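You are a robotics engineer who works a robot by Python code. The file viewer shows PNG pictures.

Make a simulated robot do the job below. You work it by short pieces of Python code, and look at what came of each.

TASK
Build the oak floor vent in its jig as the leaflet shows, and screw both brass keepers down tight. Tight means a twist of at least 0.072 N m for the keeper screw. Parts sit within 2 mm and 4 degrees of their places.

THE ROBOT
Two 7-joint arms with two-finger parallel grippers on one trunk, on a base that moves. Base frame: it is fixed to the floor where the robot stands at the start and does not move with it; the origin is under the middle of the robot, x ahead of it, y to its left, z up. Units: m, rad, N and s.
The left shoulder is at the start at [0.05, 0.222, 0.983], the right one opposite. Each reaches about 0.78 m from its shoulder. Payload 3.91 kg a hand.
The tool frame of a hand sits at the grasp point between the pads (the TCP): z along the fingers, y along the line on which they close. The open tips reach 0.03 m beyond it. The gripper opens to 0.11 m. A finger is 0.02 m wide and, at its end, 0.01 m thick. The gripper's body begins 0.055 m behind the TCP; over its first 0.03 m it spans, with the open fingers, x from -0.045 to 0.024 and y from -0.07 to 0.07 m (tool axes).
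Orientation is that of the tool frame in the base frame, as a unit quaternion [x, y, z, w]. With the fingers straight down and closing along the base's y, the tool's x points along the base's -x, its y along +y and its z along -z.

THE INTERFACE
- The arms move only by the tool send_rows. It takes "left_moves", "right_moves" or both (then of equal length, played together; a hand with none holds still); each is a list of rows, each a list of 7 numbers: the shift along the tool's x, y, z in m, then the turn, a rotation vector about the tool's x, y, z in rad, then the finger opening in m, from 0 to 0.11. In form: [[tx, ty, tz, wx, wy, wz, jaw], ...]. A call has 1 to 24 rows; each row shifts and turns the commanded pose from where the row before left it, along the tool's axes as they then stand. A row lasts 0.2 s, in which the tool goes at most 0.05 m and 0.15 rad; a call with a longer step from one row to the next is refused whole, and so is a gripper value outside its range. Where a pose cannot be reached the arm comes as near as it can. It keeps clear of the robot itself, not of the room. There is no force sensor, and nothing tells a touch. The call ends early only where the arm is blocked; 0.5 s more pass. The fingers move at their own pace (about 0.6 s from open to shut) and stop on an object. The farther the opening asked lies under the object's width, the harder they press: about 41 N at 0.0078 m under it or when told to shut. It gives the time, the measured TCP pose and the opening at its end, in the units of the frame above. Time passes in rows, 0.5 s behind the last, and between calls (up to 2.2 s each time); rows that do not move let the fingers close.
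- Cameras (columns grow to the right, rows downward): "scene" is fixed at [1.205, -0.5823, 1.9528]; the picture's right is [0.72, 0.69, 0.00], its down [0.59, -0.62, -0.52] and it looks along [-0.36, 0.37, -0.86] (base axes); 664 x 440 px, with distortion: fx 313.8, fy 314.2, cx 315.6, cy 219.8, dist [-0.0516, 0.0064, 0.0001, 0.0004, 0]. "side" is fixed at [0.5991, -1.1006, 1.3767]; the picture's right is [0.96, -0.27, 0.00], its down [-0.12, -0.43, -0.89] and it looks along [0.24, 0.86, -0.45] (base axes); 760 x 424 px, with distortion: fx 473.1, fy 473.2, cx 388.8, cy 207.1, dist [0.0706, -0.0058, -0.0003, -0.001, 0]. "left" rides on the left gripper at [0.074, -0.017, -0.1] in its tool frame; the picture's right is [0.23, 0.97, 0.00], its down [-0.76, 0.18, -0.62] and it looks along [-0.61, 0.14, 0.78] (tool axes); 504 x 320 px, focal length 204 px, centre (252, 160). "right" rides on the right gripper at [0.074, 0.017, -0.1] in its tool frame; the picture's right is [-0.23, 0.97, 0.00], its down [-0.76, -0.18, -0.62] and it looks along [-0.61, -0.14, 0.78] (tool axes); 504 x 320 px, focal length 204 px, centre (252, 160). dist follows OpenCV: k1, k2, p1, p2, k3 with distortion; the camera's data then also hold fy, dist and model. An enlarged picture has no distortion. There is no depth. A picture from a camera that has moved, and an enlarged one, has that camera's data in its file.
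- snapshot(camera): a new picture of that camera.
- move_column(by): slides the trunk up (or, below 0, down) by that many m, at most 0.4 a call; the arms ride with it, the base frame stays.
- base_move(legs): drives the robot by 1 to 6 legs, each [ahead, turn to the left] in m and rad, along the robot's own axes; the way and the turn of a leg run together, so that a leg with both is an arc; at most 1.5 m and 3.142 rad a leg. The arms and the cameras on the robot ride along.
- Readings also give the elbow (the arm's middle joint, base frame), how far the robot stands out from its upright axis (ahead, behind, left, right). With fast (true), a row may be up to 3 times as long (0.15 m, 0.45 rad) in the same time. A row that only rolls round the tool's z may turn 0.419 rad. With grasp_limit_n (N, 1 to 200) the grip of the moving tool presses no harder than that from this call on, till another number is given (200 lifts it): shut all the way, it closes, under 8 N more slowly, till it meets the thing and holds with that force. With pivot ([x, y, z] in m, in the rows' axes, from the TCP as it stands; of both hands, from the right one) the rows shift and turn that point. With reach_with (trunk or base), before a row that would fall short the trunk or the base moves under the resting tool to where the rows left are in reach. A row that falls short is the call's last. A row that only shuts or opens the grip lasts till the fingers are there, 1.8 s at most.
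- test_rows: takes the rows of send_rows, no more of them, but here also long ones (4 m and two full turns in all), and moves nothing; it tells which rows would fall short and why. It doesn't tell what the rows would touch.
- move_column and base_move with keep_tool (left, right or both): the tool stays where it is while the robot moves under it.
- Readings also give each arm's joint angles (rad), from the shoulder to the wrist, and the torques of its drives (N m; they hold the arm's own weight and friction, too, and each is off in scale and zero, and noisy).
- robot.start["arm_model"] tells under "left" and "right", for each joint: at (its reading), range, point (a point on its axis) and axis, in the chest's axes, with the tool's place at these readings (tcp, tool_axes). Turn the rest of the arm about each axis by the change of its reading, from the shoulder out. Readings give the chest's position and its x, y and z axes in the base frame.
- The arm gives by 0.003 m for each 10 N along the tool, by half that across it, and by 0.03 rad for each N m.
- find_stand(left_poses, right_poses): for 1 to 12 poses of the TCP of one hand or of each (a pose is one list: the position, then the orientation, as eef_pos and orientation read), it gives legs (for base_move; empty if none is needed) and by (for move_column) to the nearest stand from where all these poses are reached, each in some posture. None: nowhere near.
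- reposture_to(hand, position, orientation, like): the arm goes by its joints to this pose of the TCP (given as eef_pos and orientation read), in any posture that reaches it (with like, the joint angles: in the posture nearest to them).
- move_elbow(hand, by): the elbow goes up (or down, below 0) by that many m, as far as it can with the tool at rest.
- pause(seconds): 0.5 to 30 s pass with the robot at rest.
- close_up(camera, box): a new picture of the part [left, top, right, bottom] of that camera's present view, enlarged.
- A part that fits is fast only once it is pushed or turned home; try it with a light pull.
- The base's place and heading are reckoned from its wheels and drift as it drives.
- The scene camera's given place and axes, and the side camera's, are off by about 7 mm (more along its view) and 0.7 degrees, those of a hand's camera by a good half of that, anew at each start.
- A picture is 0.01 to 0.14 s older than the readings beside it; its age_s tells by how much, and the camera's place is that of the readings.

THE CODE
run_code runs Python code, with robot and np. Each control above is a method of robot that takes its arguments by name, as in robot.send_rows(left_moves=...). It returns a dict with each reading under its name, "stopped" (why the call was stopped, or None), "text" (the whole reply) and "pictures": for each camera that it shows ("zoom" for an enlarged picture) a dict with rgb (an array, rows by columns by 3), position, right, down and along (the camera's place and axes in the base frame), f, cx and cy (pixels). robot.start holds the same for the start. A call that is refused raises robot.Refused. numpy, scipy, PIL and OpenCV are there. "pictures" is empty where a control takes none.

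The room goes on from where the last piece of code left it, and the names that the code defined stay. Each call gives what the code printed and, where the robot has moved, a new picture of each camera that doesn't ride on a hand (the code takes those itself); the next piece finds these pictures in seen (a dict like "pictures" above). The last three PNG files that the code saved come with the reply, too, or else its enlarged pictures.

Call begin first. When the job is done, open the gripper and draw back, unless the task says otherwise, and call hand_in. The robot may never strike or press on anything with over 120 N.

Request:
begin()

```text
The code runs in /workdir/runs/start0.
clock: 0.0
left_eef_pos: [0.3833, 0.321, 1.1377]
left_orientation: [-0.001, 1.0, 0.001, 0.0]
left_grip_width: 0.11
left_joint angles: [-0.284, 2.466, 0.703, 1.304, 2.386, -1.944, 0.356]
left_joint torques: [10.66, 5.13, 2.71, -4.12, 0.03, 0.05, -0.01]
left_elbow: [0.134, 0.397, 1.209]
right_eef_pos: [0.4531, -0.1065, 1.1225]
right_orientation: [0.0, 1.0, 0.0, 0.0]
right_grip_width: 0.1101
right_joint angles: [2.32, 0.265, -1.703, 0.995, -0.976, 2.011, -2.325]
right_joint torques: [12.51, 0.95, 4.65, -2.25, -0.05, 0.09, 0.08]
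right_elbow: [0.2684, -0.2811, 1.1813]
trunk travel left (down, up): [-0.225, 0.257]
robot x, y, heading: [0.0005, -0.0019, 0.002]
stands out: [0.501, 0.293, 0.47, 0.348]
chest position: [-0.0012, -0.0007, 0.9842]
chest axes: [[1.0, 0.0, 0.0], [0.0, 1.0, 0.0], [0.0, 0.0, 1.0]]
at 0 s; pictures: scene, side
```

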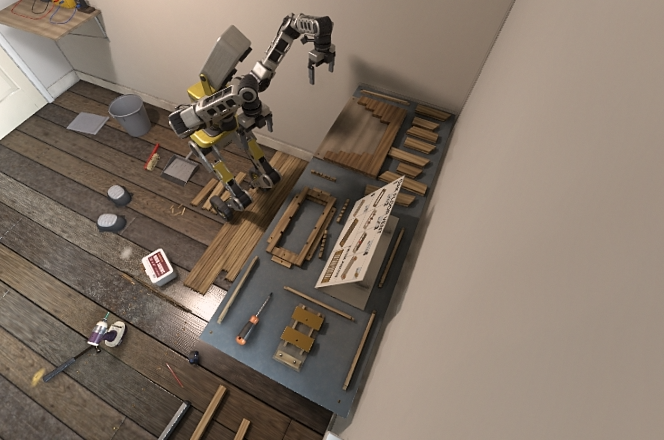

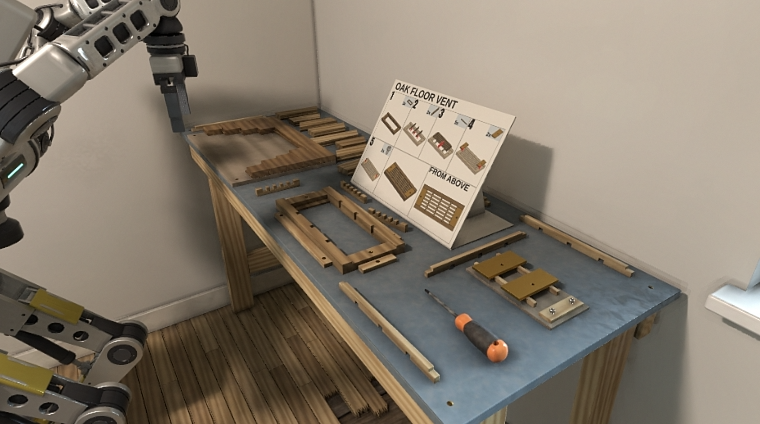

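```python
print(robot.start.keys())
print(robot.start['arm_model'])
r=robot.close_up(camera='side', box=[340,70,530,255])
print(r['text'])
z=r['pictures']['zoom']; print(z.keys(), z['rgb'].shape)
from PIL import Image
Image.fromarray(z['rgb']).save('a.png')
r=robot.close_up(camera='side', box=[240,160,430,290])
Image.fromarray(r['pictures']['zoom']['rgb']).save('b.png')
r=robot.close_up(camera='side', box=[410,210,640,380])
Image.fromarray(r['pictures']['zoom']['rgb']).save('c.png')
```

```text
dict_keys(['stopped', 'text', 'clock', 'left_eef_pos', 'left_orientation', 'left_grip_width', 'left_joint angles', 'left_joint torques', 'left_elbow', 'right_eef_pos', 'right_orientation', 'right_grip_width', 'right_joint angles', 'right_joint torques', 'right_elbow', 'trunk travel left (down, up)', 'robot x, y, heading', 'stands out', 'chest position', 'chest axes', 'pictures', 'arm_model'])
{'left': {'at': [-0.28431, 2.4665, 0.70337, 1.30463, 2.38517, -1.94412, 0.35535], 'range': [[-1.15192, 2.96706], [-0.40143, 2.56563], [-2.56563, 2.56563], [0.03491, 2.51327], [-2.86234, 2.86234], [-2.00713, 2.00713], [-3.00197, 3.00197]], 'point': [[0.05, 0.1578, 0.0], [0.05, 0.2222, 0.0], [0.0695, 0.278, 0.0669], [0.1321, 0.3981, 0.2265], [0.2123, 0.3831, 0.2737], [0.3833, 0.3199, 0.3452], [0.3833, 0.3199, 0.2902]], 'axis': [[0.0, -1.0, 0.0], [0.9599, 0.0, -0.2805], [-0.2189, -0.6249, -0.7494], [0.4872, 0.5954, -0.6389], [-0.8732, 0.3228, -0.3652], [-0.3466, -0.938, -0.0002], [-0.0004, 0.0, 1.0]], 'slides': [False, False, False, False, False, False, False], 'tcp': [0.3834, 0.3199, 0.1552], 'tool_axes': [[-1.0, -0.0014, -0.0004], [-0.0014, 1.0, 0.0], [0.0004, 0.0, -1.0]]}, 'right': {'at': [2.31937, 0.26564, -1.70274, 0.99554, -0.97634, 2.00992, -2.32513], 'range': [[-1.15192, 2.96706], [-0.40143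, 2.56563], [-2.56563, 2.56563], [0.03491, 2.51327], [-2.86234, 2.86234], [-2.00713, 2.00713], [-3.00197, 3.00197]], 'point': [[0.05, -0.1578, 0.0], [0.05, -0.2222, 0.0], [0.1131, -0.2457, 0.0586], [0.266, -0.2813, 0.1971], [0.3319, -0.2353, 0.2464], [0.4533, -0.1061, 0.3297], [0.4533, -0.1061, 0.2747]], 'axis': [[0.0, -1.0, 0.0], [0.6806, 0.0, -0.7326], [0.7069, -0.2626, 0.6567], [-0.6494, 0.1269, 0.7498], [0.6198, 0.6596, 0.4252], [-0.7287, 0.6848, -0.0002], [0.0001, -0.0001, -1.0]], 'slides': [False, False, False, False, False, False, False], 'tcp': [0.4533, -0.1061, 0.1397], 'tool_axes': [[-1.0, -0.0001, -0.0001], [-0.0001, 1.0, -0.0001], [0.0001, -0.0001, -1.0]]}}
2.29 times; it has an f, cx and cy of its own
dict_keys(['position', 'right', 'down', 'along', 'f', 'cx', 'cy', 'age_s', 'rgb']) (422, 760, 3)
at 0 s; pictures: a.png, b.png, c.png
```

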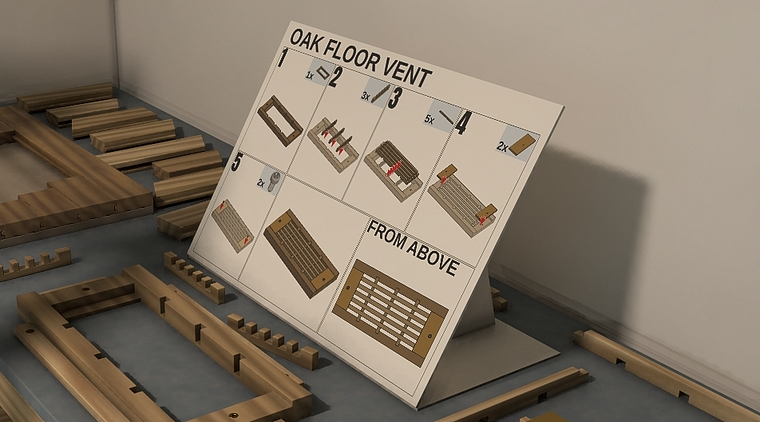

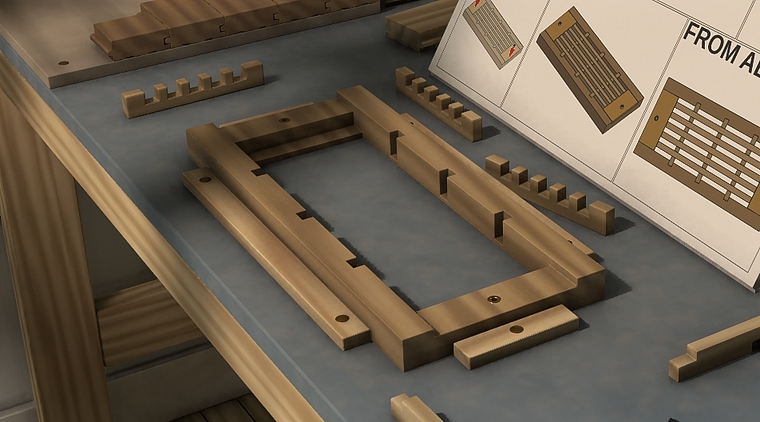

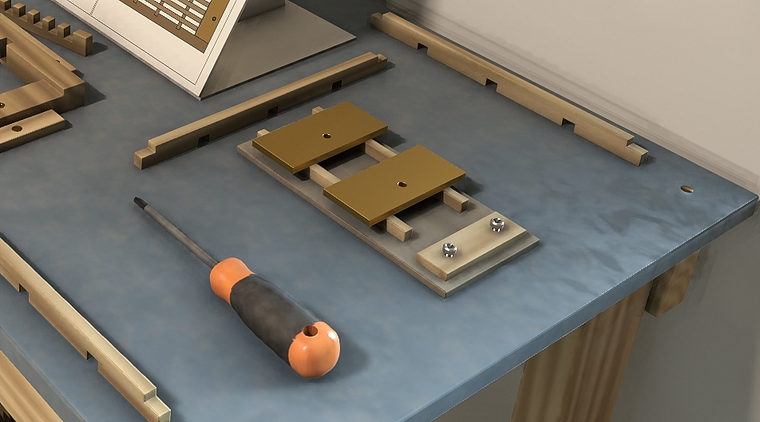

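```python
def zoom(cam, box, fn):
    r=robot.close_up(camera=cam, box=box)
    z=r['pictures']['zoom']
    Image.fromarray(z['rgb']).save(fn)
    return z
zoom('side',[375,90,455,160],'a.png')
zoom('side',[425,105,505,180],'b.png')
zoom('side',[350,140,480,235],'c.png')
```

```text
at 0 s; pictures: a.png, b.png, c.png
```

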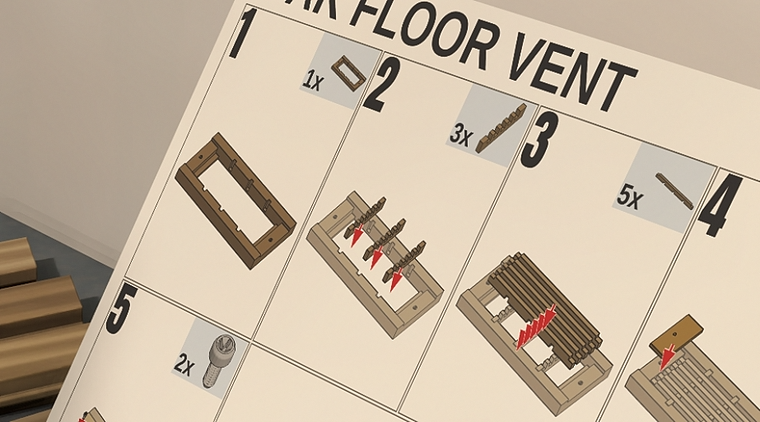

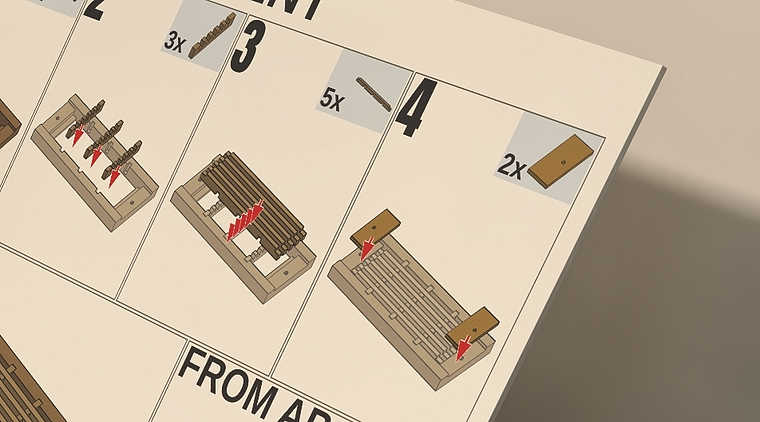

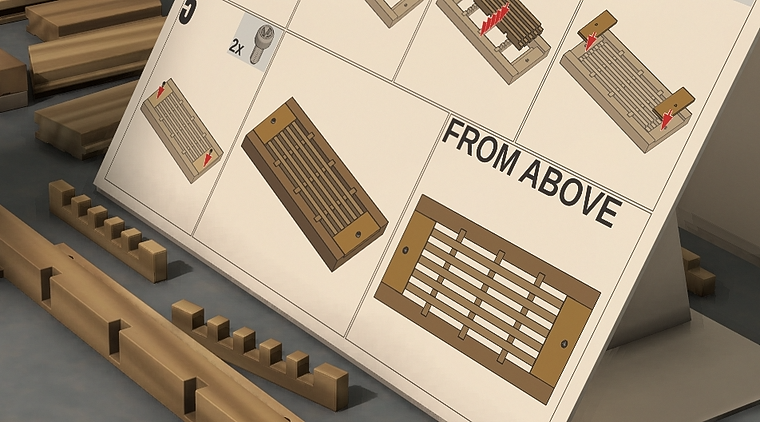

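```python
zoom('scene',[240,150,420,300],'a.png')
zoom('scene',[190,240,410,420],'b.png')
zoom('scene',[300,70,470,220],'c.png')
```

```text
at 0 s; pictures: a.png, b.png, c.png
```

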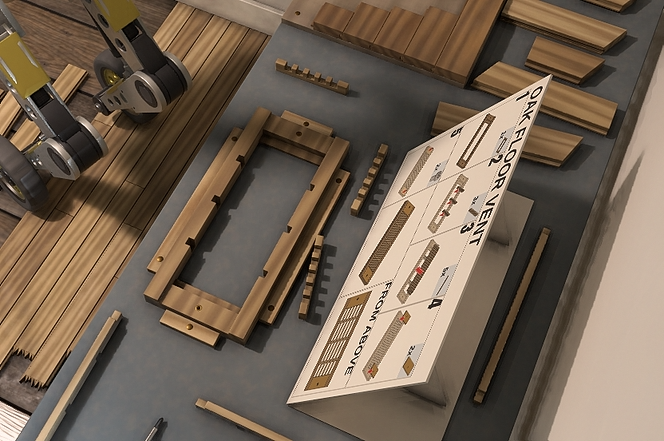

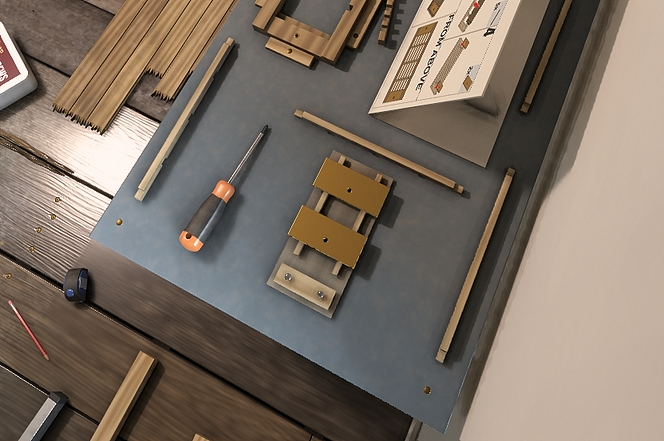

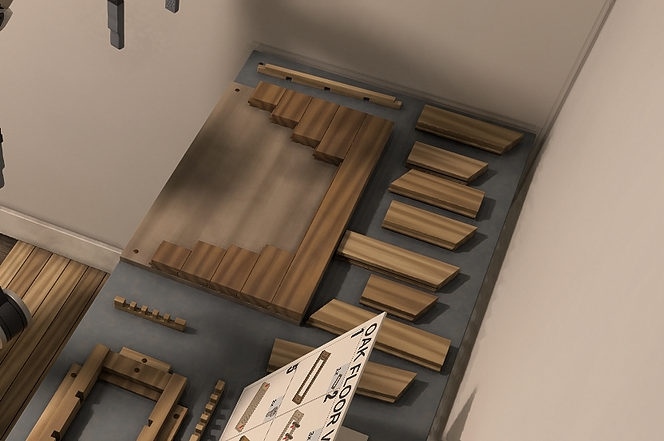

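```python
import cv2
from scipy.spatial.transform import Rotation as Rot
np.set_printoptions(precision=4, suppress=True, linewidth=150)
def ray(c,u,v):
    if 'dist' in c and c['dist'] is not None and np.any(np.array(c['dist'])!=0):
        K=np.array([[c['f'],0,c['cx']],[0,c.get('fy',c['f']),c['cy']],[0,0,1.]])
        x,y=cv2.undistortPoints(np.array([[[u,v]]],float),K,np.array(c['dist'],float))[0,0]
    else:
        x=(u-c['cx'])/c['f']; y=(v-c['cy'])/c.get('fy',c['f'])
    d=np.array(c['along'])+x*np.array(c['right'])+y*np.array(c['down'])
    return np.array(c['position'],float), d/np.linalg.norm(d)
def onz(c,u,v,z):
    p,d=ray(c,u,v); return p+d*(z-p[2])/d[2]
def tri(obs):
    A=np.zeros((3,3));b=np.zeros(3);rs=[]
    for c,u,v in obs:
        p,d=ray(c,u,v);M=np.eye(3)-np.outer(d,d);A+=M;b+=M@p;rs.append((p,M))
    X=np.linalg.solve(A,b)
    return X,[round(float(np.linalg.norm(M@(X-p))),4) for p,M in rs]
def proj(c,P):
    P=np.atleast_2d(P)-np.array(c['position'])
    z=P@np.array(c['along'])
    return np.stack([c['cx']+c['f']*(P@np.array(c['right']))/z, c['cy']+c.get('fy',c['f'])*(P@np.array(c['down']))/z],-1)
S=robot.start['pictures']['scene']; D=robot.start['pictures']['side']
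print({k:v for k,v in S.items() if k!='rgb'})
sa=zoom('scene',[240,150,420,300],'a.png')
sb=zoom('scene',[190,240,410,420],'b.png')
sc=zoom('scene',[300,70,470,220],'c.png')
db=zoom('side',[240,160,430,290],'d.png')
dc=zoom('side',[410,210,640,380],'e.png')
print('hole1',tri([(sb,119,221),(D,450,403)]))
print('hole2',tri([(sb,427,390),(dc,686,188)]))
print('screw1',tri([(sb,288,277),(dc,449,249)]))
print('screw2',tri([(sb,320,294),(dc,497,223)]))
print('keeper1',tri([(sb,349,189),(dc,326,135)]))
print('keeper2',tri([(sb,325,239),(dc,402,184)]))
print('sd tip',tri([(sb,267,127),(dc,136,200)]))
print('frame hole near',tri([(sa,198,307),(db,493,299)]))
print('frame hole far',tri([(sa,299,133),(db,284,120)]))
for n,c,u,v in [('cb1a',sa,280,62),('cb1b',sa,345,85),('cb2a',sa,384,148),('cb2b',sa,356,205),('cb3a',sa,319,240),('cb3b',sa,303,310),
  ('s1a',sb,231,41),('s1b',sb,139,193),('s2a',sb,297,113),('s2b',sb,462,187),('s3a',sb,511,170),('s3b',sb,441,358),('s4a',sa,546,231),('s4b',sa,479,398),('s5a',sc,260,66),('s5b',sc,401,103),('sd end',sb,188,244)]:
    print(n,onz(c,u,v,0.8))
```

```text
{'position': array([ 1.205 , -0.5823,  1.9528]), 'right': array([0.7197, 0.6943, 0.    ]), 'down': array([ 0.595 , -0.6168, -0.5153]), 'along': array([-0.3578,  0.3708, -0.857 ]), 'f': 313.8, 'cx': 315.6, 'cy': 219.8, 'fy': 314.2, 'dist': array([-0.0516,  0.0064,  0.0001,  0.0004,  0.    ]), 'model': 'radial', 'age_s': 0.096}
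hole1 (array([ 0.8009, -0.6777,  0.8477]), [0.0059, 0.0059])
hole2 (array([ 1.2544, -0.5303,  0.8467]), [0.0075, 0.0075])
screw1 (array([ 1.0304, -0.562 ,  0.8636]), [0.0063, 0.0063])
screw2 (array([ 1.0771, -0.5471,  0.8646]), [0.0069, 0.0069])
keeper1 (array([ 1.0101, -0.4236,  0.8711]), [0.0073, 0.0073])
keeper2 (array([ 1.0334, -0.4944,  0.8699]), [0.0072, 0.0072])
sd tip (array([ 0.852 , -0.4402,  0.8532]), [0.0053, 0.0053])
frame hole near (array([ 0.7805, -0.3103,  0.869 ]), [0.0064, 0.0064])
frame hole far (array([ 0.687 , -0.0221,  0.8722]), [0.0072, 0.0072])
cb1a [0.5249 0.1006 0.8   ]
cb1b [0.6325 0.1388 0.8   ]
cb2a [0.7573 0.0898 0.8   ]
cb2b [ 0.7943 -0.0157  0.8   ]
cb3a [ 0.7952 -0.0963  0.8   ]
cb3b [ 0.8543 -0.1919  0.8   ]
s1a [ 0.6759 -0.3728  0.8   ]
s1b [ 0.7669 -0.6327  0.8   ]
s2a [ 0.8475 -0.3814  0.8   ]
s2b [ 1.1127 -0.2868  0.8   ]
s3a [ 1.1502 -0.215   0.8   ]
s3b [ 1.2401 -0.4809  0.8   ]
s4a [1.0212 0.1423 0.8   ]
s4b [ 1.1058 -0.1233  0.8   ]
s5a [0.3104 0.7241 0.8   ]
s5b [0.5768 0.8271 0.8   ]
sd end [ 0.8774 -0.6273  0.8   ]
at 0 s; pictures: c.png, d.png, e.png
```

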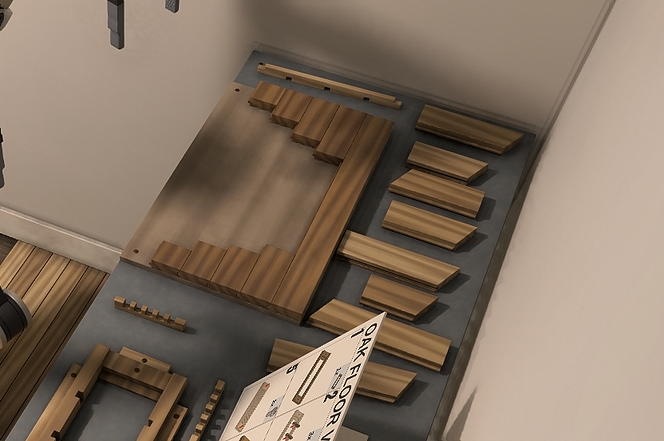

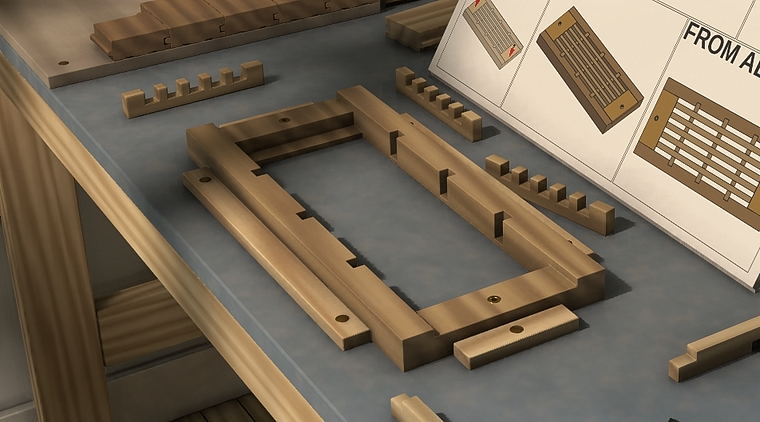

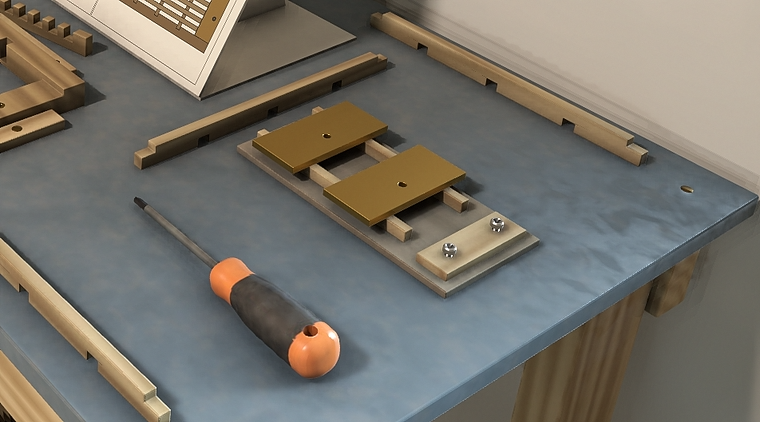

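```python
fa=zoom('scene',[60,80,340,330],'a.png')
fb=zoom('side',[0,200,460,424],'b.png')
fc=zoom('scene',[0,220,340,440],'c.png')
A_=np.array([np.cos(np.radians(18)),np.sin(np.radians(18)),0]);B_=np.array([-A_[1],A_[0],0])
def ab(P): return np.array([P@A_,P@B_,P[2]])
for n,c,u,v in [('cb1a',sa,280,62),('cb1b',sa,345,85),('cb2a',sa,384,148),('cb2b',sa,356,205),('cb3a',sa,319,240),('cb3b',sa,303,310),
  ('s1a',sb,231,41),('s1b',sb,139,193),('s2a',sb,297,113),('s2b',sb,462,187),('s3a',sb,511,170),('s3b',sb,441,358),('s4a',sa,546,231),('s4b',sa,479,398),('s5a',sc,260,66),('s5b',sc,401,103),('sd end',sb,188,244)]:
    P=onz(c,u,v,0.862);print(n,P,ab(P))
for n,u,v in [('corner',199,338),('corner2',349,418),('corner3',460,113),('corner4',359,84)]:
    P=onz(S,u,v,0.85);print(n,P,ab(P))
```

```text
cb1a [0.5614 0.0639 0.862 ] [ 0.5537 -0.1127  0.862 ]
cb1b [0.6633 0.1    0.862 ] [ 0.6618 -0.1099  0.862 ]
cb2a [0.7814 0.0536 0.862 ] [ 0.7597 -0.1904  0.862 ]
cb2b [ 0.8164 -0.0461  0.862 ] [ 0.7622 -0.2961  0.862 ]
cb3a [ 0.8172 -0.1225  0.862 ] [ 0.7394 -0.369   0.862 ]
cb3b [ 0.8731 -0.2129  0.862 ] [ 0.7646 -0.4723  0.862 ]
s1a [ 0.7043 -0.3841  0.862 ] [ 0.5512 -0.583   0.862 ]
s1b [ 0.7905 -0.63    0.862 ] [ 0.5571 -0.8435  0.862 ]
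s2a [ 0.8668 -0.3922  0.862 ] [ 0.7032 -0.6408  0.862 ]
s2b [ 1.1176 -0.3027  0.862 ] [ 0.9694 -0.6332  0.862 ]
s3a [ 1.1532 -0.2347  0.862 ] [ 1.0242 -0.5796  0.862 ]
s3b [ 1.2382 -0.4863  0.862 ] [ 1.0274 -0.8452  0.862 ]
s4a [1.0311 0.1034 0.862 ] [ 1.0126 -0.2203  0.862 ]
s4b [ 1.1112 -0.148   0.862 ] [ 1.011  -0.4841  0.862 ]
s5a [0.3585 0.6538 0.862 ] [0.543 0.511 0.862]
s5b [0.6106 0.7513 0.862 ] [0.8129 0.5258 0.862 ]
sd end [ 0.895  -0.6249  0.862 ] [ 0.6581 -0.8709  0.862 ]
corner [ 0.7841 -0.7147  0.85  ] [ 0.5249 -0.922   0.85  ]
corner2 [ 1.301 -0.537  0.85 ] [ 1.0714 -0.9127  0.85  ]
corner3 [0.8365 0.8938 0.85  ] [1.0718 0.5915 0.85  ]
corner4 [0.3024 0.7043 0.85  ] [0.5053 0.5764 0.85  ]
at 0 s; pictures: a.png, b.png, c.png
```

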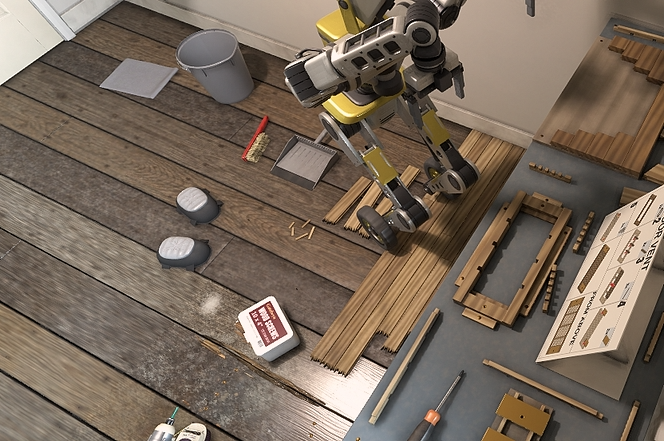

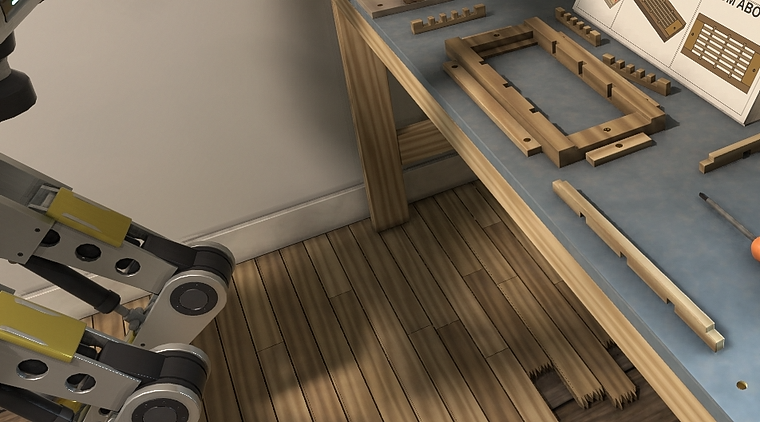

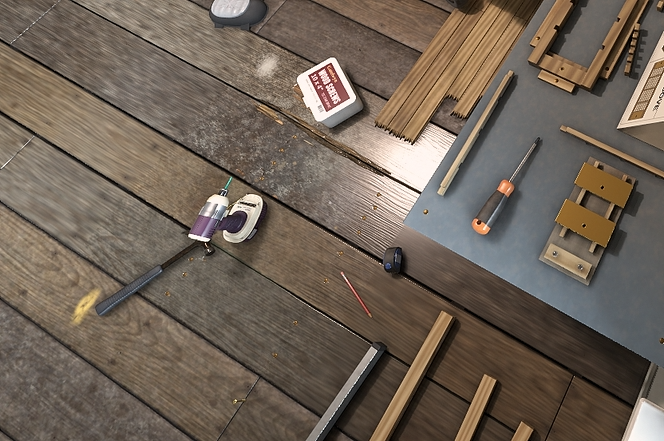

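```python
for n,c,u,v,z in [('dustpan1',fa,272,175,0),('dustpan2',fa,314,190,0),('dustpan3',fa,338,150,0.03),('dustpan handle',fa,330,125,0.05),('brush',fa,255,160,0),('bucket',fa,232,95,0),('knee1',fa,203,210,0),('knee2',fa,187,256,0),
 ('box1',fa,270,300,0.05),('box2',fa,298,342,0.0),('box3',fa,268,360,0),('box4',fa,240,315,0.05),('wheelR',fa,385,248,0),('wheelL',fa,440,190,0),('sticks',fa,302,230,0),('drill',fc,243,218,0.03),('tape',fc,393,262,0),('wall1',fa,522,147,0),('wall2',fa,130,0,0),
 ('leg',fb,390,230,0),('boardend',fa,312,360,0),('boardend2',fa,325,220,0)]:
    P=onz(c,u,v,z);print(n,P,ab(P))
def quat_down(yaw):
    # fingers down; closing line along base y turned by yaw
    return (Rot.from_euler('z',yaw)*Rot.from_quat([0,1,0,0])).as_quat()
def W(a,b,z): return A_*a+B_*b+np.array([0,0,z])
ya=np.radians(18)
import inspect
def pose(a,b,z,yaw): return list(W(a,b,z))+list(quat_down(ya+np.radians(yaw)))
for nm,ps in [('frame',[pose(.647,-.385,.88,90)]),('s3',[pose(1.025,-.71,.87,90)]),('s4',[pose(1.012,-.35,.87,90)]),('s5',[pose(.68,.52,.87,0)]),('s2',[pose(.84,-.635,.87,0)])]:
    for h in ('left','right'):
        try:
            r=robot.find_stand(**{h+'_poses':ps}); print(nm,h,r['text'])
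        except Exception as e: print(nm,h,e)
```

```text
dustpan1 [-0.7742 -0.3164  0.    ] [-0.8341 -0.0617  0.    ]
dustpan2 [-0.5584 -0.2298  0.    ] [-0.6021 -0.046   0.    ]
dustpan3 [-0.6508 -0.0211  0.03  ] [-0.6255  0.1811  0.03  ]
dustpan handle [-0.7922  0.0393  0.05  ] [-0.7413  0.2821  0.05  ]
brush [-0.9124 -0.3236  0.    ] [-0.9678 -0.0258  0.    ]
bucket [-1.3876 -0.1753  0.    ] [-1.3739  0.2621  0.    ]
knee1 [-0.8216 -0.6391  0.    ] [-0.9789 -0.3539  0.    ]
knee2 [-0.6495 -0.8041  0.    ] [-0.8662 -0.564   0.    ]
box1 [-0.1777 -0.6678  0.05  ] [-0.3754 -0.5802  0.05  ]
box2 [ 0.022  -0.6914  0.    ] [-0.1927 -0.6643  0.    ]
box3 [ 0.002 -0.811  0.   ] [-0.2487 -0.7719  0.    ]
box4 [-0.2051 -0.7834  0.05  ] [-0.4372 -0.6816  0.05  ]
wheelR [-0.0752 -0.1949  0.    ] [-0.1318 -0.1622  0.    ]
wheelL [-0.1419  0.172   0.    ] [-0.0818  0.2074  0.    ]
sticks [-0.4105 -0.3907  0.    ] [-0.5111 -0.2447  0.    ]
drill [ 0.0896 -1.1622  0.03  ] [-0.2739 -1.133   0.03  ]
tape [ 0.5347 -0.908   0.    ] [ 0.2279 -1.0287  0.    ]
wall1 [-0.054   0.6178  0.    ] [0.1396 0.6043 0.    ]
wall2 [-2.5508 -0.1874  0.    ] [-2.4839  0.61    0.    ]
leg [0.4365 0.7014 0.    ] [0.6319 0.5322 0.    ]
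boardend [ 0.1226 -0.6947  0.    ] [-0.0981 -0.6985  0.    ]
boardend2 [-0.3824 -0.2903  0.    ] [-0.4534 -0.158   0.    ]
frame left legs: None
by: None
frame right legs: None
by: None
s3 left legs: None
by: None
s3 right legs: None
by: None
s4 left legs: None
by: None
s4 right legs: None
by: None
s5 left legs: None
by: None
s5 right legs: None
by: None
s2 left legs: None
by: None
s2 right legs: None
by: None
at 0 s; pictures: scene, side
```

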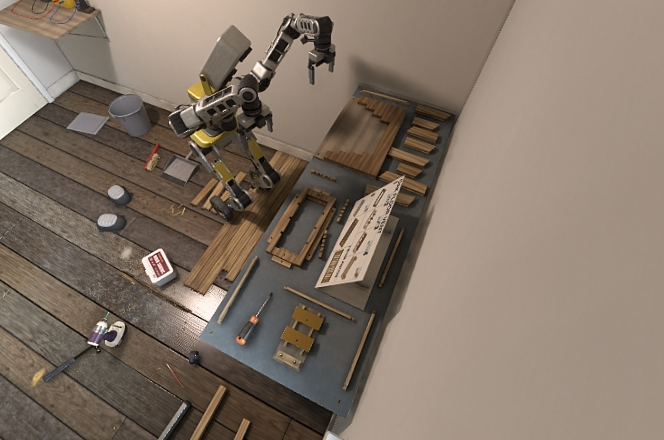

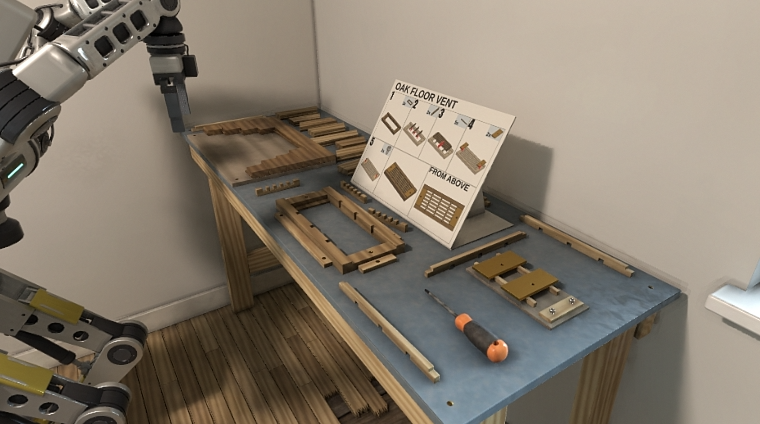

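```python
st=robot.start
print(pose(.647,-.385,.88,90))
for ps in ([list(st['right_eef_pos'])+list(st['right_orientation'])],[[0.5,-0.2,0.9,0,1,0,0]],[[0.734,-0.166,0.9,0,1,0,0]],[[0.734,-0.166,0.88,0,1,0,0]],[[0.9,-0.166,0.88,0,1,0,0]],[pose(.647,-.385,.88,0)],[pose(.647,-.385,.88,-90)],[pose(.647,-.385,.95,90)]):
    r=robot.find_stand(right_poses=[[float(x) for x in p] for p in ps]); print(np.array(ps),r['text'],r.keys())
```

```text
[np.float64(0.7343051088773191), np.float64(-0.16622276341304315), np.float64(0.88), np.float64(-0.8090169943749475), np.float64(0.5877852522924731), np.float64(0.0), np.float64(0.0)]
[[ 0.4531 -0.1065  1.1225  0.      1.      0.      0.    ]] legs: []
by: 0.2 dict_keys(['stopped', 'text', 'legs', 'by', 'pictures'])
[[ 0.5 -0.2  0.9  0.   1.   0.   0. ]] legs: []
by: 0.0 dict_keys(['stopped', 'text', 'legs', 'by', 'pictures'])
[[ 0.734 -0.166  0.9    0.     1.     0.     0.   ]] legs: None
by: None dict_keys(['stopped', 'text', 'legs', 'by', 'pictures'])
[[ 0.734 -0.166  0.88   0.     1.     0.     0.   ]] legs: None
by: None dict_keys(['stopped', 'text', 'legs', 'by', 'pictures'])
[[ 0.9   -0.166  0.88   0.     1.     0.     0.   ]] legs: None
by: None dict_keys(['stopped', 'text', 'legs', 'by', 'pictures'])
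[[ 0.7343 -0.1662  0.88   -0.1564  0.9877  0.      0.    ]] legs: None
by: None dict_keys(['stopped', 'text', 'legs', 'by', 'pictures'])
[[ 0.7343 -0.1662  0.88    0.5878  0.809   0.      0.    ]] legs: None
by: None dict_keys(['stopped', 'text', 'legs', 'by', 'pictures'])
[[ 0.7343 -0.1662  0.95   -0.809   0.5878  0.      0.    ]] legs: None
by: None dict_keys(['stopped', 'text', 'legs', 'by', 'pictures'])
at 0 s; pictures: scene, side
```

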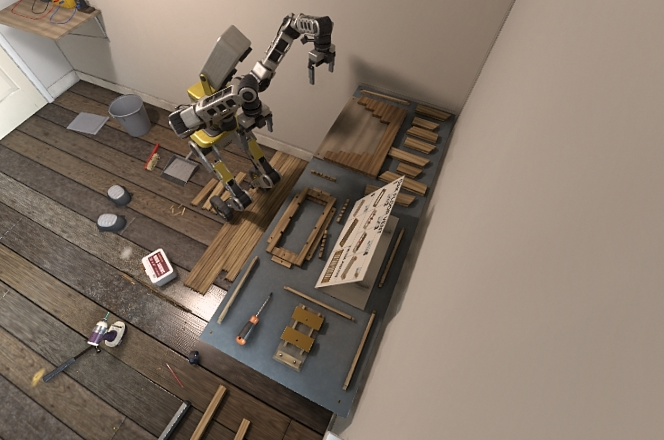

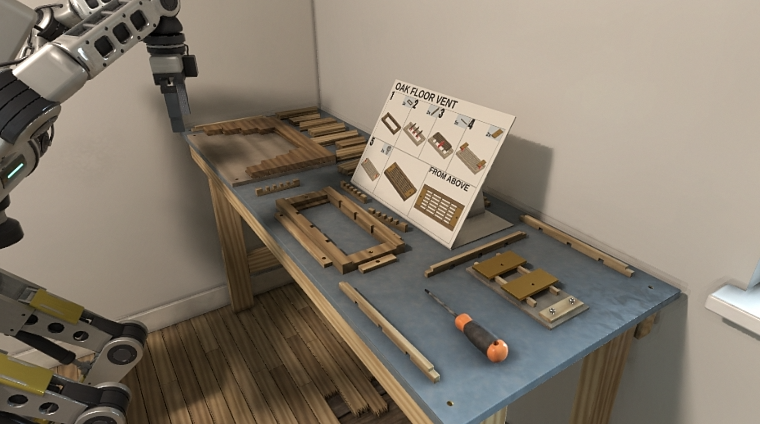

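```python
def ony(c,u,v,y):
    p,d=ray(c,u,v); return p+d*(y-p[1])/d[1]
print('Lknee',ony(D,148,335,0.15), 'Rknee', ony(D,130,400,-0.18))
ra=zoom('scene',[150,0,350,230],'a.png')
rb=zoom('side',[0,0,380,424],'b.png')
la=zoom('side',[340,70,530,255],'c.png')
for n,o in [('leaf TL',[(sa,551,75),(la,292,21)]),('leaf TR',[(sa,428,381),(la,563,106)]),('leaf BR',[(sa,288,402),(la,416,408)]),('leaf BL',[(sa,409,152),(la,188,255)]),('leaf base back R',[(sb,486,166),(la,560,352)])]:
    P,e=tri(o);print(n,P,ab(P),e)
```

```text
Lknee [0.2209 0.15   0.3996] Rknee [ 0.2516 -0.18    0.4863]
leaf TL [0.9596 0.1129 1.1162] [ 0.9475 -0.1892  1.1162] [0.0075, 0.0075]
leaf TR [ 1.0922 -0.2723  1.1109] [ 0.9546 -0.5965  1.1109] [0.0067, 0.0067]
leaf BR [ 0.9495 -0.3183  0.8528] [ 0.8047 -0.5961  0.8528] [0.008, 0.008]
leaf BL [0.8183 0.0704 0.8576] [ 0.7999 -0.1859  0.8576] [0.0083, 0.0083]
leaf base back R [ 1.1291 -0.2586  0.8522] [ 0.9939 -0.5948  0.8522] [0.0086, 0.0086]
at 0 s; pictures: a.png, b.png, c.png
```

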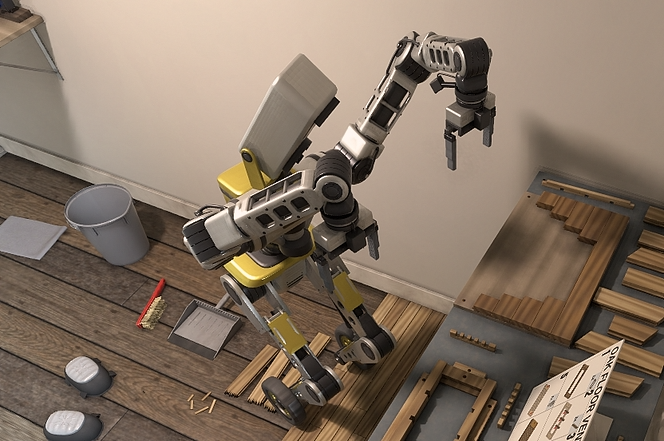

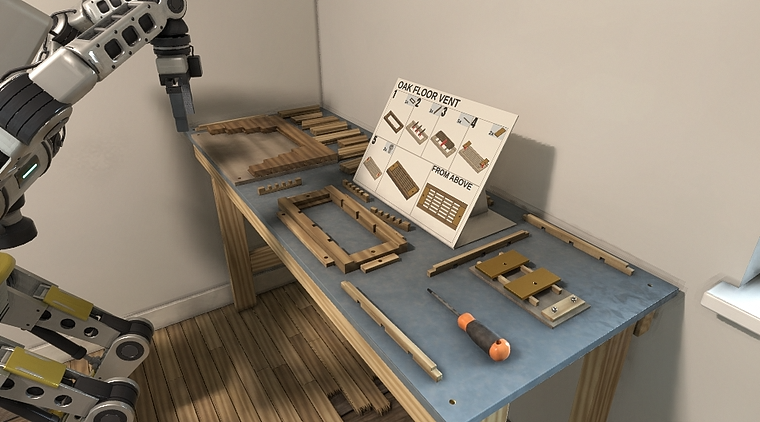

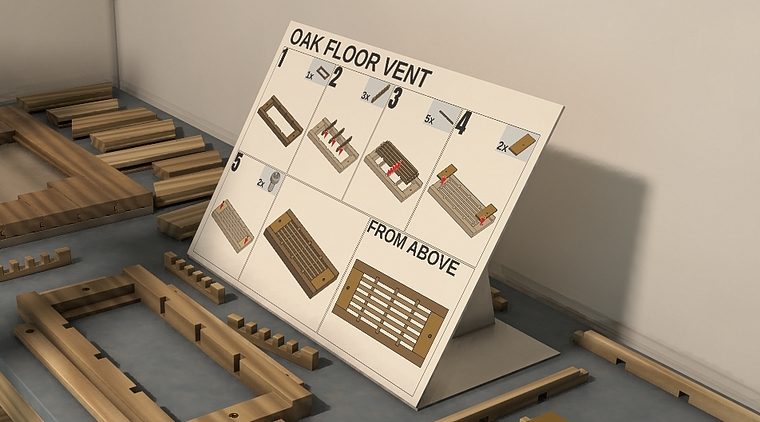

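```python
import time
AM=robot.start['arm_model']
def fk(h,q,full=False):
    m=AM[h];R=np.eye(3);t=np.zeros(3);pts=[];axs=[]
    for i in range(7):
        p=np.array(m['point'][i]);ax=np.array(m['axis'][i]);ax=ax/np.linalg.norm(ax)
        pts.append(R@p+t);axs.append(R@ax)
        Ri=Rot.from_rotvec(ax*(q[i]-m['at'][i])).as_matrix()
        t=R@(p-Ri@p)+t;R=R@Ri
    P=R@np.array(m['tcp'])+t;Rt=R@np.array(m['tool_axes']).T
    if full: return P,Rt,np.array(pts),np.array(axs)
    return P,Rt
for h in('left','right'): print(fk(h,robot.start[h+'_joint angles']))
r1=robot.snapshot(camera='right');r2=robot.snapshot(camera='left')
print(r1['text'],r1.keys())
Image.fromarray(r1['pictures']['right']['rgb']).save('a.png');Image.fromarray(r2['pictures']['left']['rgb']).save('b.png')
print({k:v for k,v in r1['pictures']['right'].items() if k!='rgb'})
r=robot.pause(seconds=0.5);print(r['text'])
```

```text
(array([0.3834, 0.32  , 0.1553]), array([[-1.    , -0.0026,  0.0007],
       [-0.0026,  1.    , -0.0015],
       [-0.0007, -0.0015, -1.    ]]))
(array([ 0.4531, -0.1061,  0.1399]), array([[-1.    , -0.    , -0.0002],
       [-0.    ,  1.    , -0.0009],
       [ 0.0002, -0.0009, -1.    ]]))
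taken dict_keys(['stopped', 'text', 'taken', 'pictures'])
{'position': array([ 0.3793, -0.0889,  1.2216]), 'right': array([0.227 , 0.9739, 0.0002]), 'down': array([ 0.7613, -0.1776,  0.6236]), 'along': array([ 0.6074, -0.1415, -0.7817]), 'f': 204.3, 'cx': 252.0, 'cy': 160.0, 'age_s': 0.098}
clock: 0.5
left_eef_pos: [0.3833, 0.321, 1.1377]
left_orientation: [-0.001, 1.0, 0.001, 0.0]
left_grip_width: 0.11
left_joint angles: [-0.284, 2.466, 0.703, 1.304, 2.386, -1.944, 0.356]
left_joint torques: [10.68, 5.1, 2.48, -4.12, 0.03, 0.06, 0.01]
left_elbow: [0.134, 0.397, 1.209]
right_eef_pos: [0.4531, -0.1064, 1.1224]
right_orientation: [0.0, 1.0, 0.0, 0.0]
right_grip_width: 0.1101
right_joint angles: [2.32, 0.265, -1.703, 0.995, -0.976, 2.011, -2.325]
right_joint torques: [12.44, 0.83, 4.45, -2.36, -0.05, 0.09, 0.07]
right_elbow: [0.2684, -0.2811, 1.1813]
trunk travel left (down, up): [-0.225, 0.257]
robot x, y, heading: [0.0005, -0.0019, 0.002]
stands out: [0.501, 0.293, 0.47, 0.348]
chest position: [-0.0012, -0.0007, 0.9842]
chest axes: [[1.0, 0.0, 0.0], [0.0, 1.0, 0.0], [0.0, 0.0, 1.0]]
at 1 s; pictures: scene, side, a.png, b.png
```

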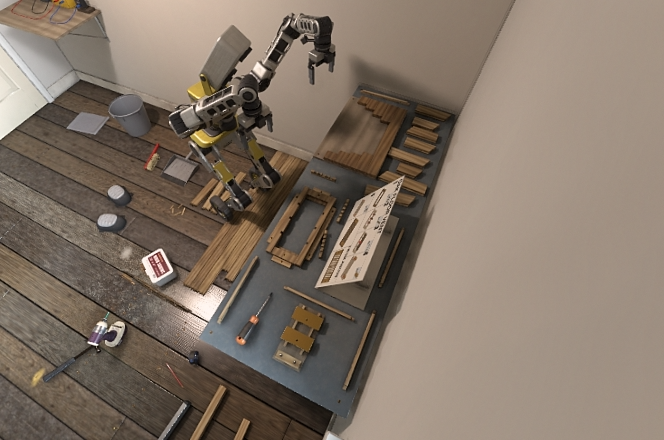

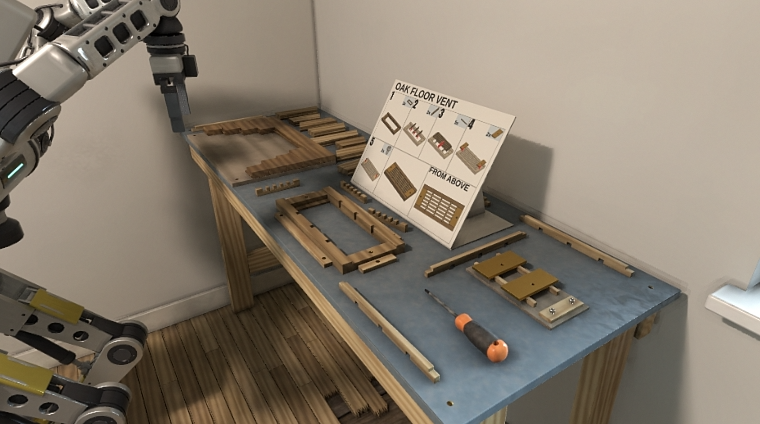

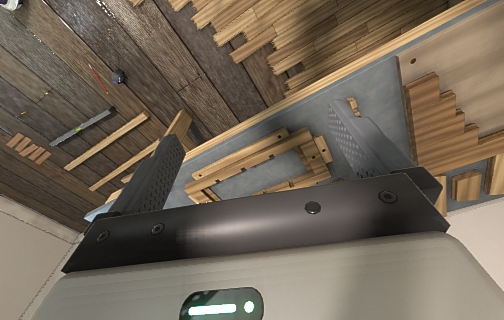

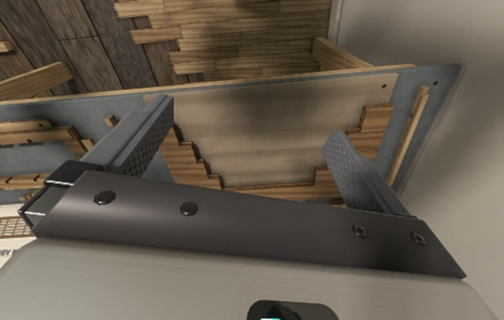

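```python
ST={}
def upd(r):
    for k,v in r.items():
        if k not in('pictures',): ST[k]=v
    return r
upd(robot.pause(seconds=0.5))
def base_ab():
    x,y,th=ST['robot x, y, heading'];p=ab(np.array([x,y,0]));return p[0],p[1],np.degrees(th-ya)
def wrap(x): return (x+np.pi)%(2*np.pi)-np.pi
def drive_to(a,b,hd,back=False):
    x,y,th=ST['robot x, y, heading'];T=W(a,b,0);d=T[:2]-[x,y];L=np.linalg.norm(d)
    ang=np.arctan2(d[1],d[0])
    if back: ang+=np.pi;L=-L
    legs=[[0,float(wrap(ang-th))],[float(L),0],[0,float(wrap(ya+np.radians(hd)-ang))]]
    legs=[l for l in legs if abs(l[0])+abs(l[1])>0.004]
    r=upd(robot.base_move(legs=legs));print(legs,r['stopped'],base_ab());return r
r=drive_to(0.2,-0.33,0);print(r['text'])
```

```text
[[0, -0.7108789881814297], [0.3842575973652155, 0], [0, 1.0230382535404088]] None (np.float64(0.20410065469807234), np.float64(-0.3167746245389902), np.float64(-0.8112661460753037))
clock: 8.0
left_eef_pos: [0.5645, 0.1817, 1.1382]
left_orientation: [-0.15, 0.989, -0.001, 0.0]
left_grip_width: 0.11
left_joint angles: [-0.283, 2.466, 0.703, 1.306, 2.386, -1.944, 0.356]
left_joint torques: [10.26, 5.53, 2.57, -3.98, 0.01, 0.01, 0.0]
left_elbow: [0.3006, 0.1806, 1.2081]
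right_eef_pos: [0.7553, -0.205, 1.123]
right_orientation: [-0.149, 0.989, 0.001, 0.0]
right_grip_width: 0.1101
right_joint angles: [2.318, 0.265, -1.7, 0.997, -0.977, 2.011, -2.323]
right_joint torques: [12.74, 1.33, 4.67, -2.1, -0.02, 0.03, 0.08]
right_elbow: [0.6289, -0.4252, 1.1814]
trunk travel left (down, up): [-0.225, 0.257]
robot x, y, heading: [0.292, -0.2382, 0.3]
stands out: [0.501, 0.293, 0.47, 0.349]
chest position: [0.2908, -0.2382, 0.9834]
chest axes: [[0.9553, 0.2956, 0.0], [-0.2956, 0.9553, 0.0002], [0.0001, -0.0002, 1.0]]
at 8 s; pictures: scene, side
```

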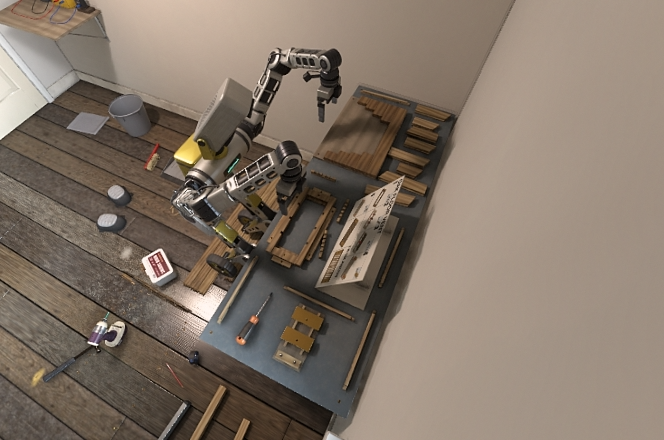

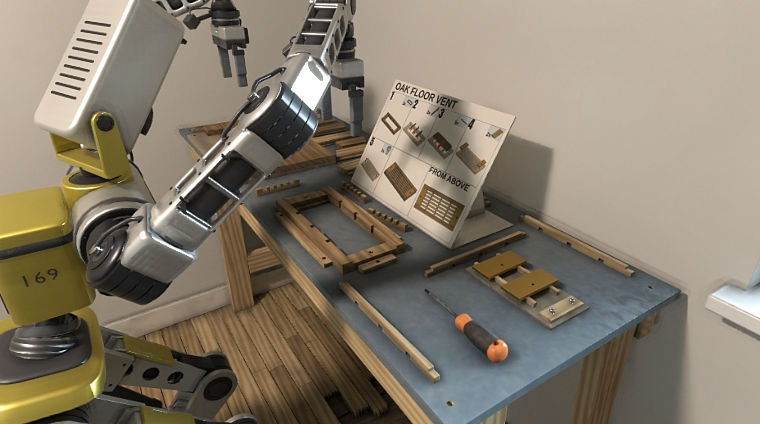

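```python
def tcp(h): return np.array(ST[h+'_eef_pos'],float), Rot.from_quat(ST[h+'_orientation']).as_matrix()
JAW={'left':0.11,'right':0.11}
def Rdown(yaw_deg): return Rot.from_quat(quat_down(ya+np.radians(yaw_deg))).as_matrix()
def mkrows(P0,R0,P1,R1,j0,j1,step=0.04,astep=0.13,n=None):
    w=Rot.from_matrix(R0.T@R1).as_rotvec()
    if n is None: n=max(1,int(np.ceil(max(np.linalg.norm(P1-P0)/step,np.linalg.norm(w)/astep))))
    rows=[];Pk,Rk=P0,R0
    for k in range(1,n+1):
        Pn=P0+(P1-P0)*k/n;Rn=R0@Rot.from_rotvec(w*k/n).as_matrix()
        rows.append([float(x) for x in list(Rk.T@(Pn-Pk))+list(w/n)+[j1]]);Pk,Rk=Pn,Rn
    return rows
def send(h,rows,**kw):
    r=None
    for i in range(0,len(rows),24):
        r=upd(robot.send_rows(**{h+'_moves':rows[i:i+24]},**kw))
        if r['stopped']: print('STOPPED',r['stopped']);break
    return r
def yawof(R):
    return np.degrees(wrap(np.arctan2(-R[1,0],-R[0,0])-ya))
def show(h):
    P,R=tcp(h);print(h,'ab',ab(P),'yaw %.2f'%yawof(R),'z-axis',ab(R[:,2]),'jaw',ST[h+'_grip_width'],'q',ST[h+'_joint angles'],'elb',ab(np.array(ST[h+'_elbow'])).round(3))
def goto(h,P,R=None,jaw=None,step=0.04,astep=0.13,quiet=False,**kw):
    P0,R0=tcp(h)
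    if R is None:R=R0
    if jaw is not None: JAW[h]=jaw
    r=send(h,mkrows(P0,R0,np.array(P,float),R,JAW[h],JAW[h],step,astep),**kw)
    P1,R1=tcp(h)
    if not quiet:
        print('err mm',(ab(P1-P)*1000).round(2),'rot deg',np.degrees(ab(Rot.from_matrix(R1@R.T).as_rotvec())).round(2));show(h)
    return r
def test(h,P,R):
    P0,R0=tcp(h);rows=mkrows(P0,R0,np.array(P,float),R,JAW[h],JAW[h],0.04,0.13)
    if len(rows)>24: rows=mkrows(P0,R0,np.array(P,float),R,JAW[h],JAW[h],n=24)
    return robot.test_rows(**{h+'_moves':rows})['text']
def snap(h,fn=None,box=None):
    if box is None: c=robot.snapshot(camera=h)['pictures'][h]
    else: c=robot.close_up(camera=h,box=[float(x) for x in box])['pictures']['zoom']
    c=dict(c)
    if h in('left','right'): c['tcp']=tcp(h);c['hand']=h;c['q']=list(ST[h+'_joint angles'])
    if fn: Image.fromarray(c['rgb']).save(fn)
    return c
print(test('right',W(0.66,-0.385,1.05),Rdown(0)))
r=goto('right',W(0.66,-0.385,1.05),Rdown(0));print(r['text']);print(r['pictures'].keys(), r['right_orientation'],r['right_eef_pos'])
c=snap('right','a.png');c=snap('right','b.png',[100,0,404,193]);print(c['rgb'].shape,c['f'])
```

```text
every row is in reach
err mm [ 0.2  -0.79 -3.4 ] rot deg [-0.21  0.15  0.06]
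right ab [ 0.6602 -0.3858  1.0466] yaw 0.06 z-axis [-0.0026 -0.0036 -1.    ] jaw 0.1101 q [2.253, 0.257, -1.785, 1.196, -0.948, 1.791, -2.22] elb [ 0.477 -0.599  1.164]
clock: 9.0
left_eef_pos: [0.5642, 0.1818, 1.1382]
left_orientation: [-0.15, 0.989, -0.001, 0.0]
left_grip_width: 0.11
left_joint angles: [-0.283, 2.468, 0.703, 1.302, 2.386, -1.948, 0.354]
left_joint torques: [10.83, 5.32, 2.57, -3.93, 0.01, 0.07, 0.02]
left_elbow: [0.3006, 0.1806, 1.2081]
right_eef_pos: [0.7471, -0.1629, 1.0466]
right_orientation: [-0.157, 0.988, -0.002, -0.001]
right_grip_width: 0.1101
right_joint angles: [2.253, 0.257, -1.785, 1.196, -0.948, 1.791, -2.22]
right_joint torques: [13.27, 1.79, 5.37, -2.67, -0.01, 0.09, 0.05]
right_elbow: [0.6392, -0.4226, 1.1641]
right joints allow a turn about the tool's z of: [5.585, -0.873]
trunk travel left (down, up): [-0.225, 0.257]
robot x, y, heading: [0.292, -0.2382, 0.3]
stands out: [0.506, 0.293, 0.47, 0.348]
chest position: [0.2921, -0.2375, 0.9814]
chest axes: [[0.9552, 0.2959, 0.0001], [-0.2959, 0.9552, 0.0001], [-0.0001, -0.0001, 1.0]]
dict_keys([]) [-0.157, 0.988, -0.002, -0.001] [0.7471, -0.1629, 1.0466]
(320, 504, 3) 338.7
at 9 s; pictures: scene, side, a.png, b.png
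```

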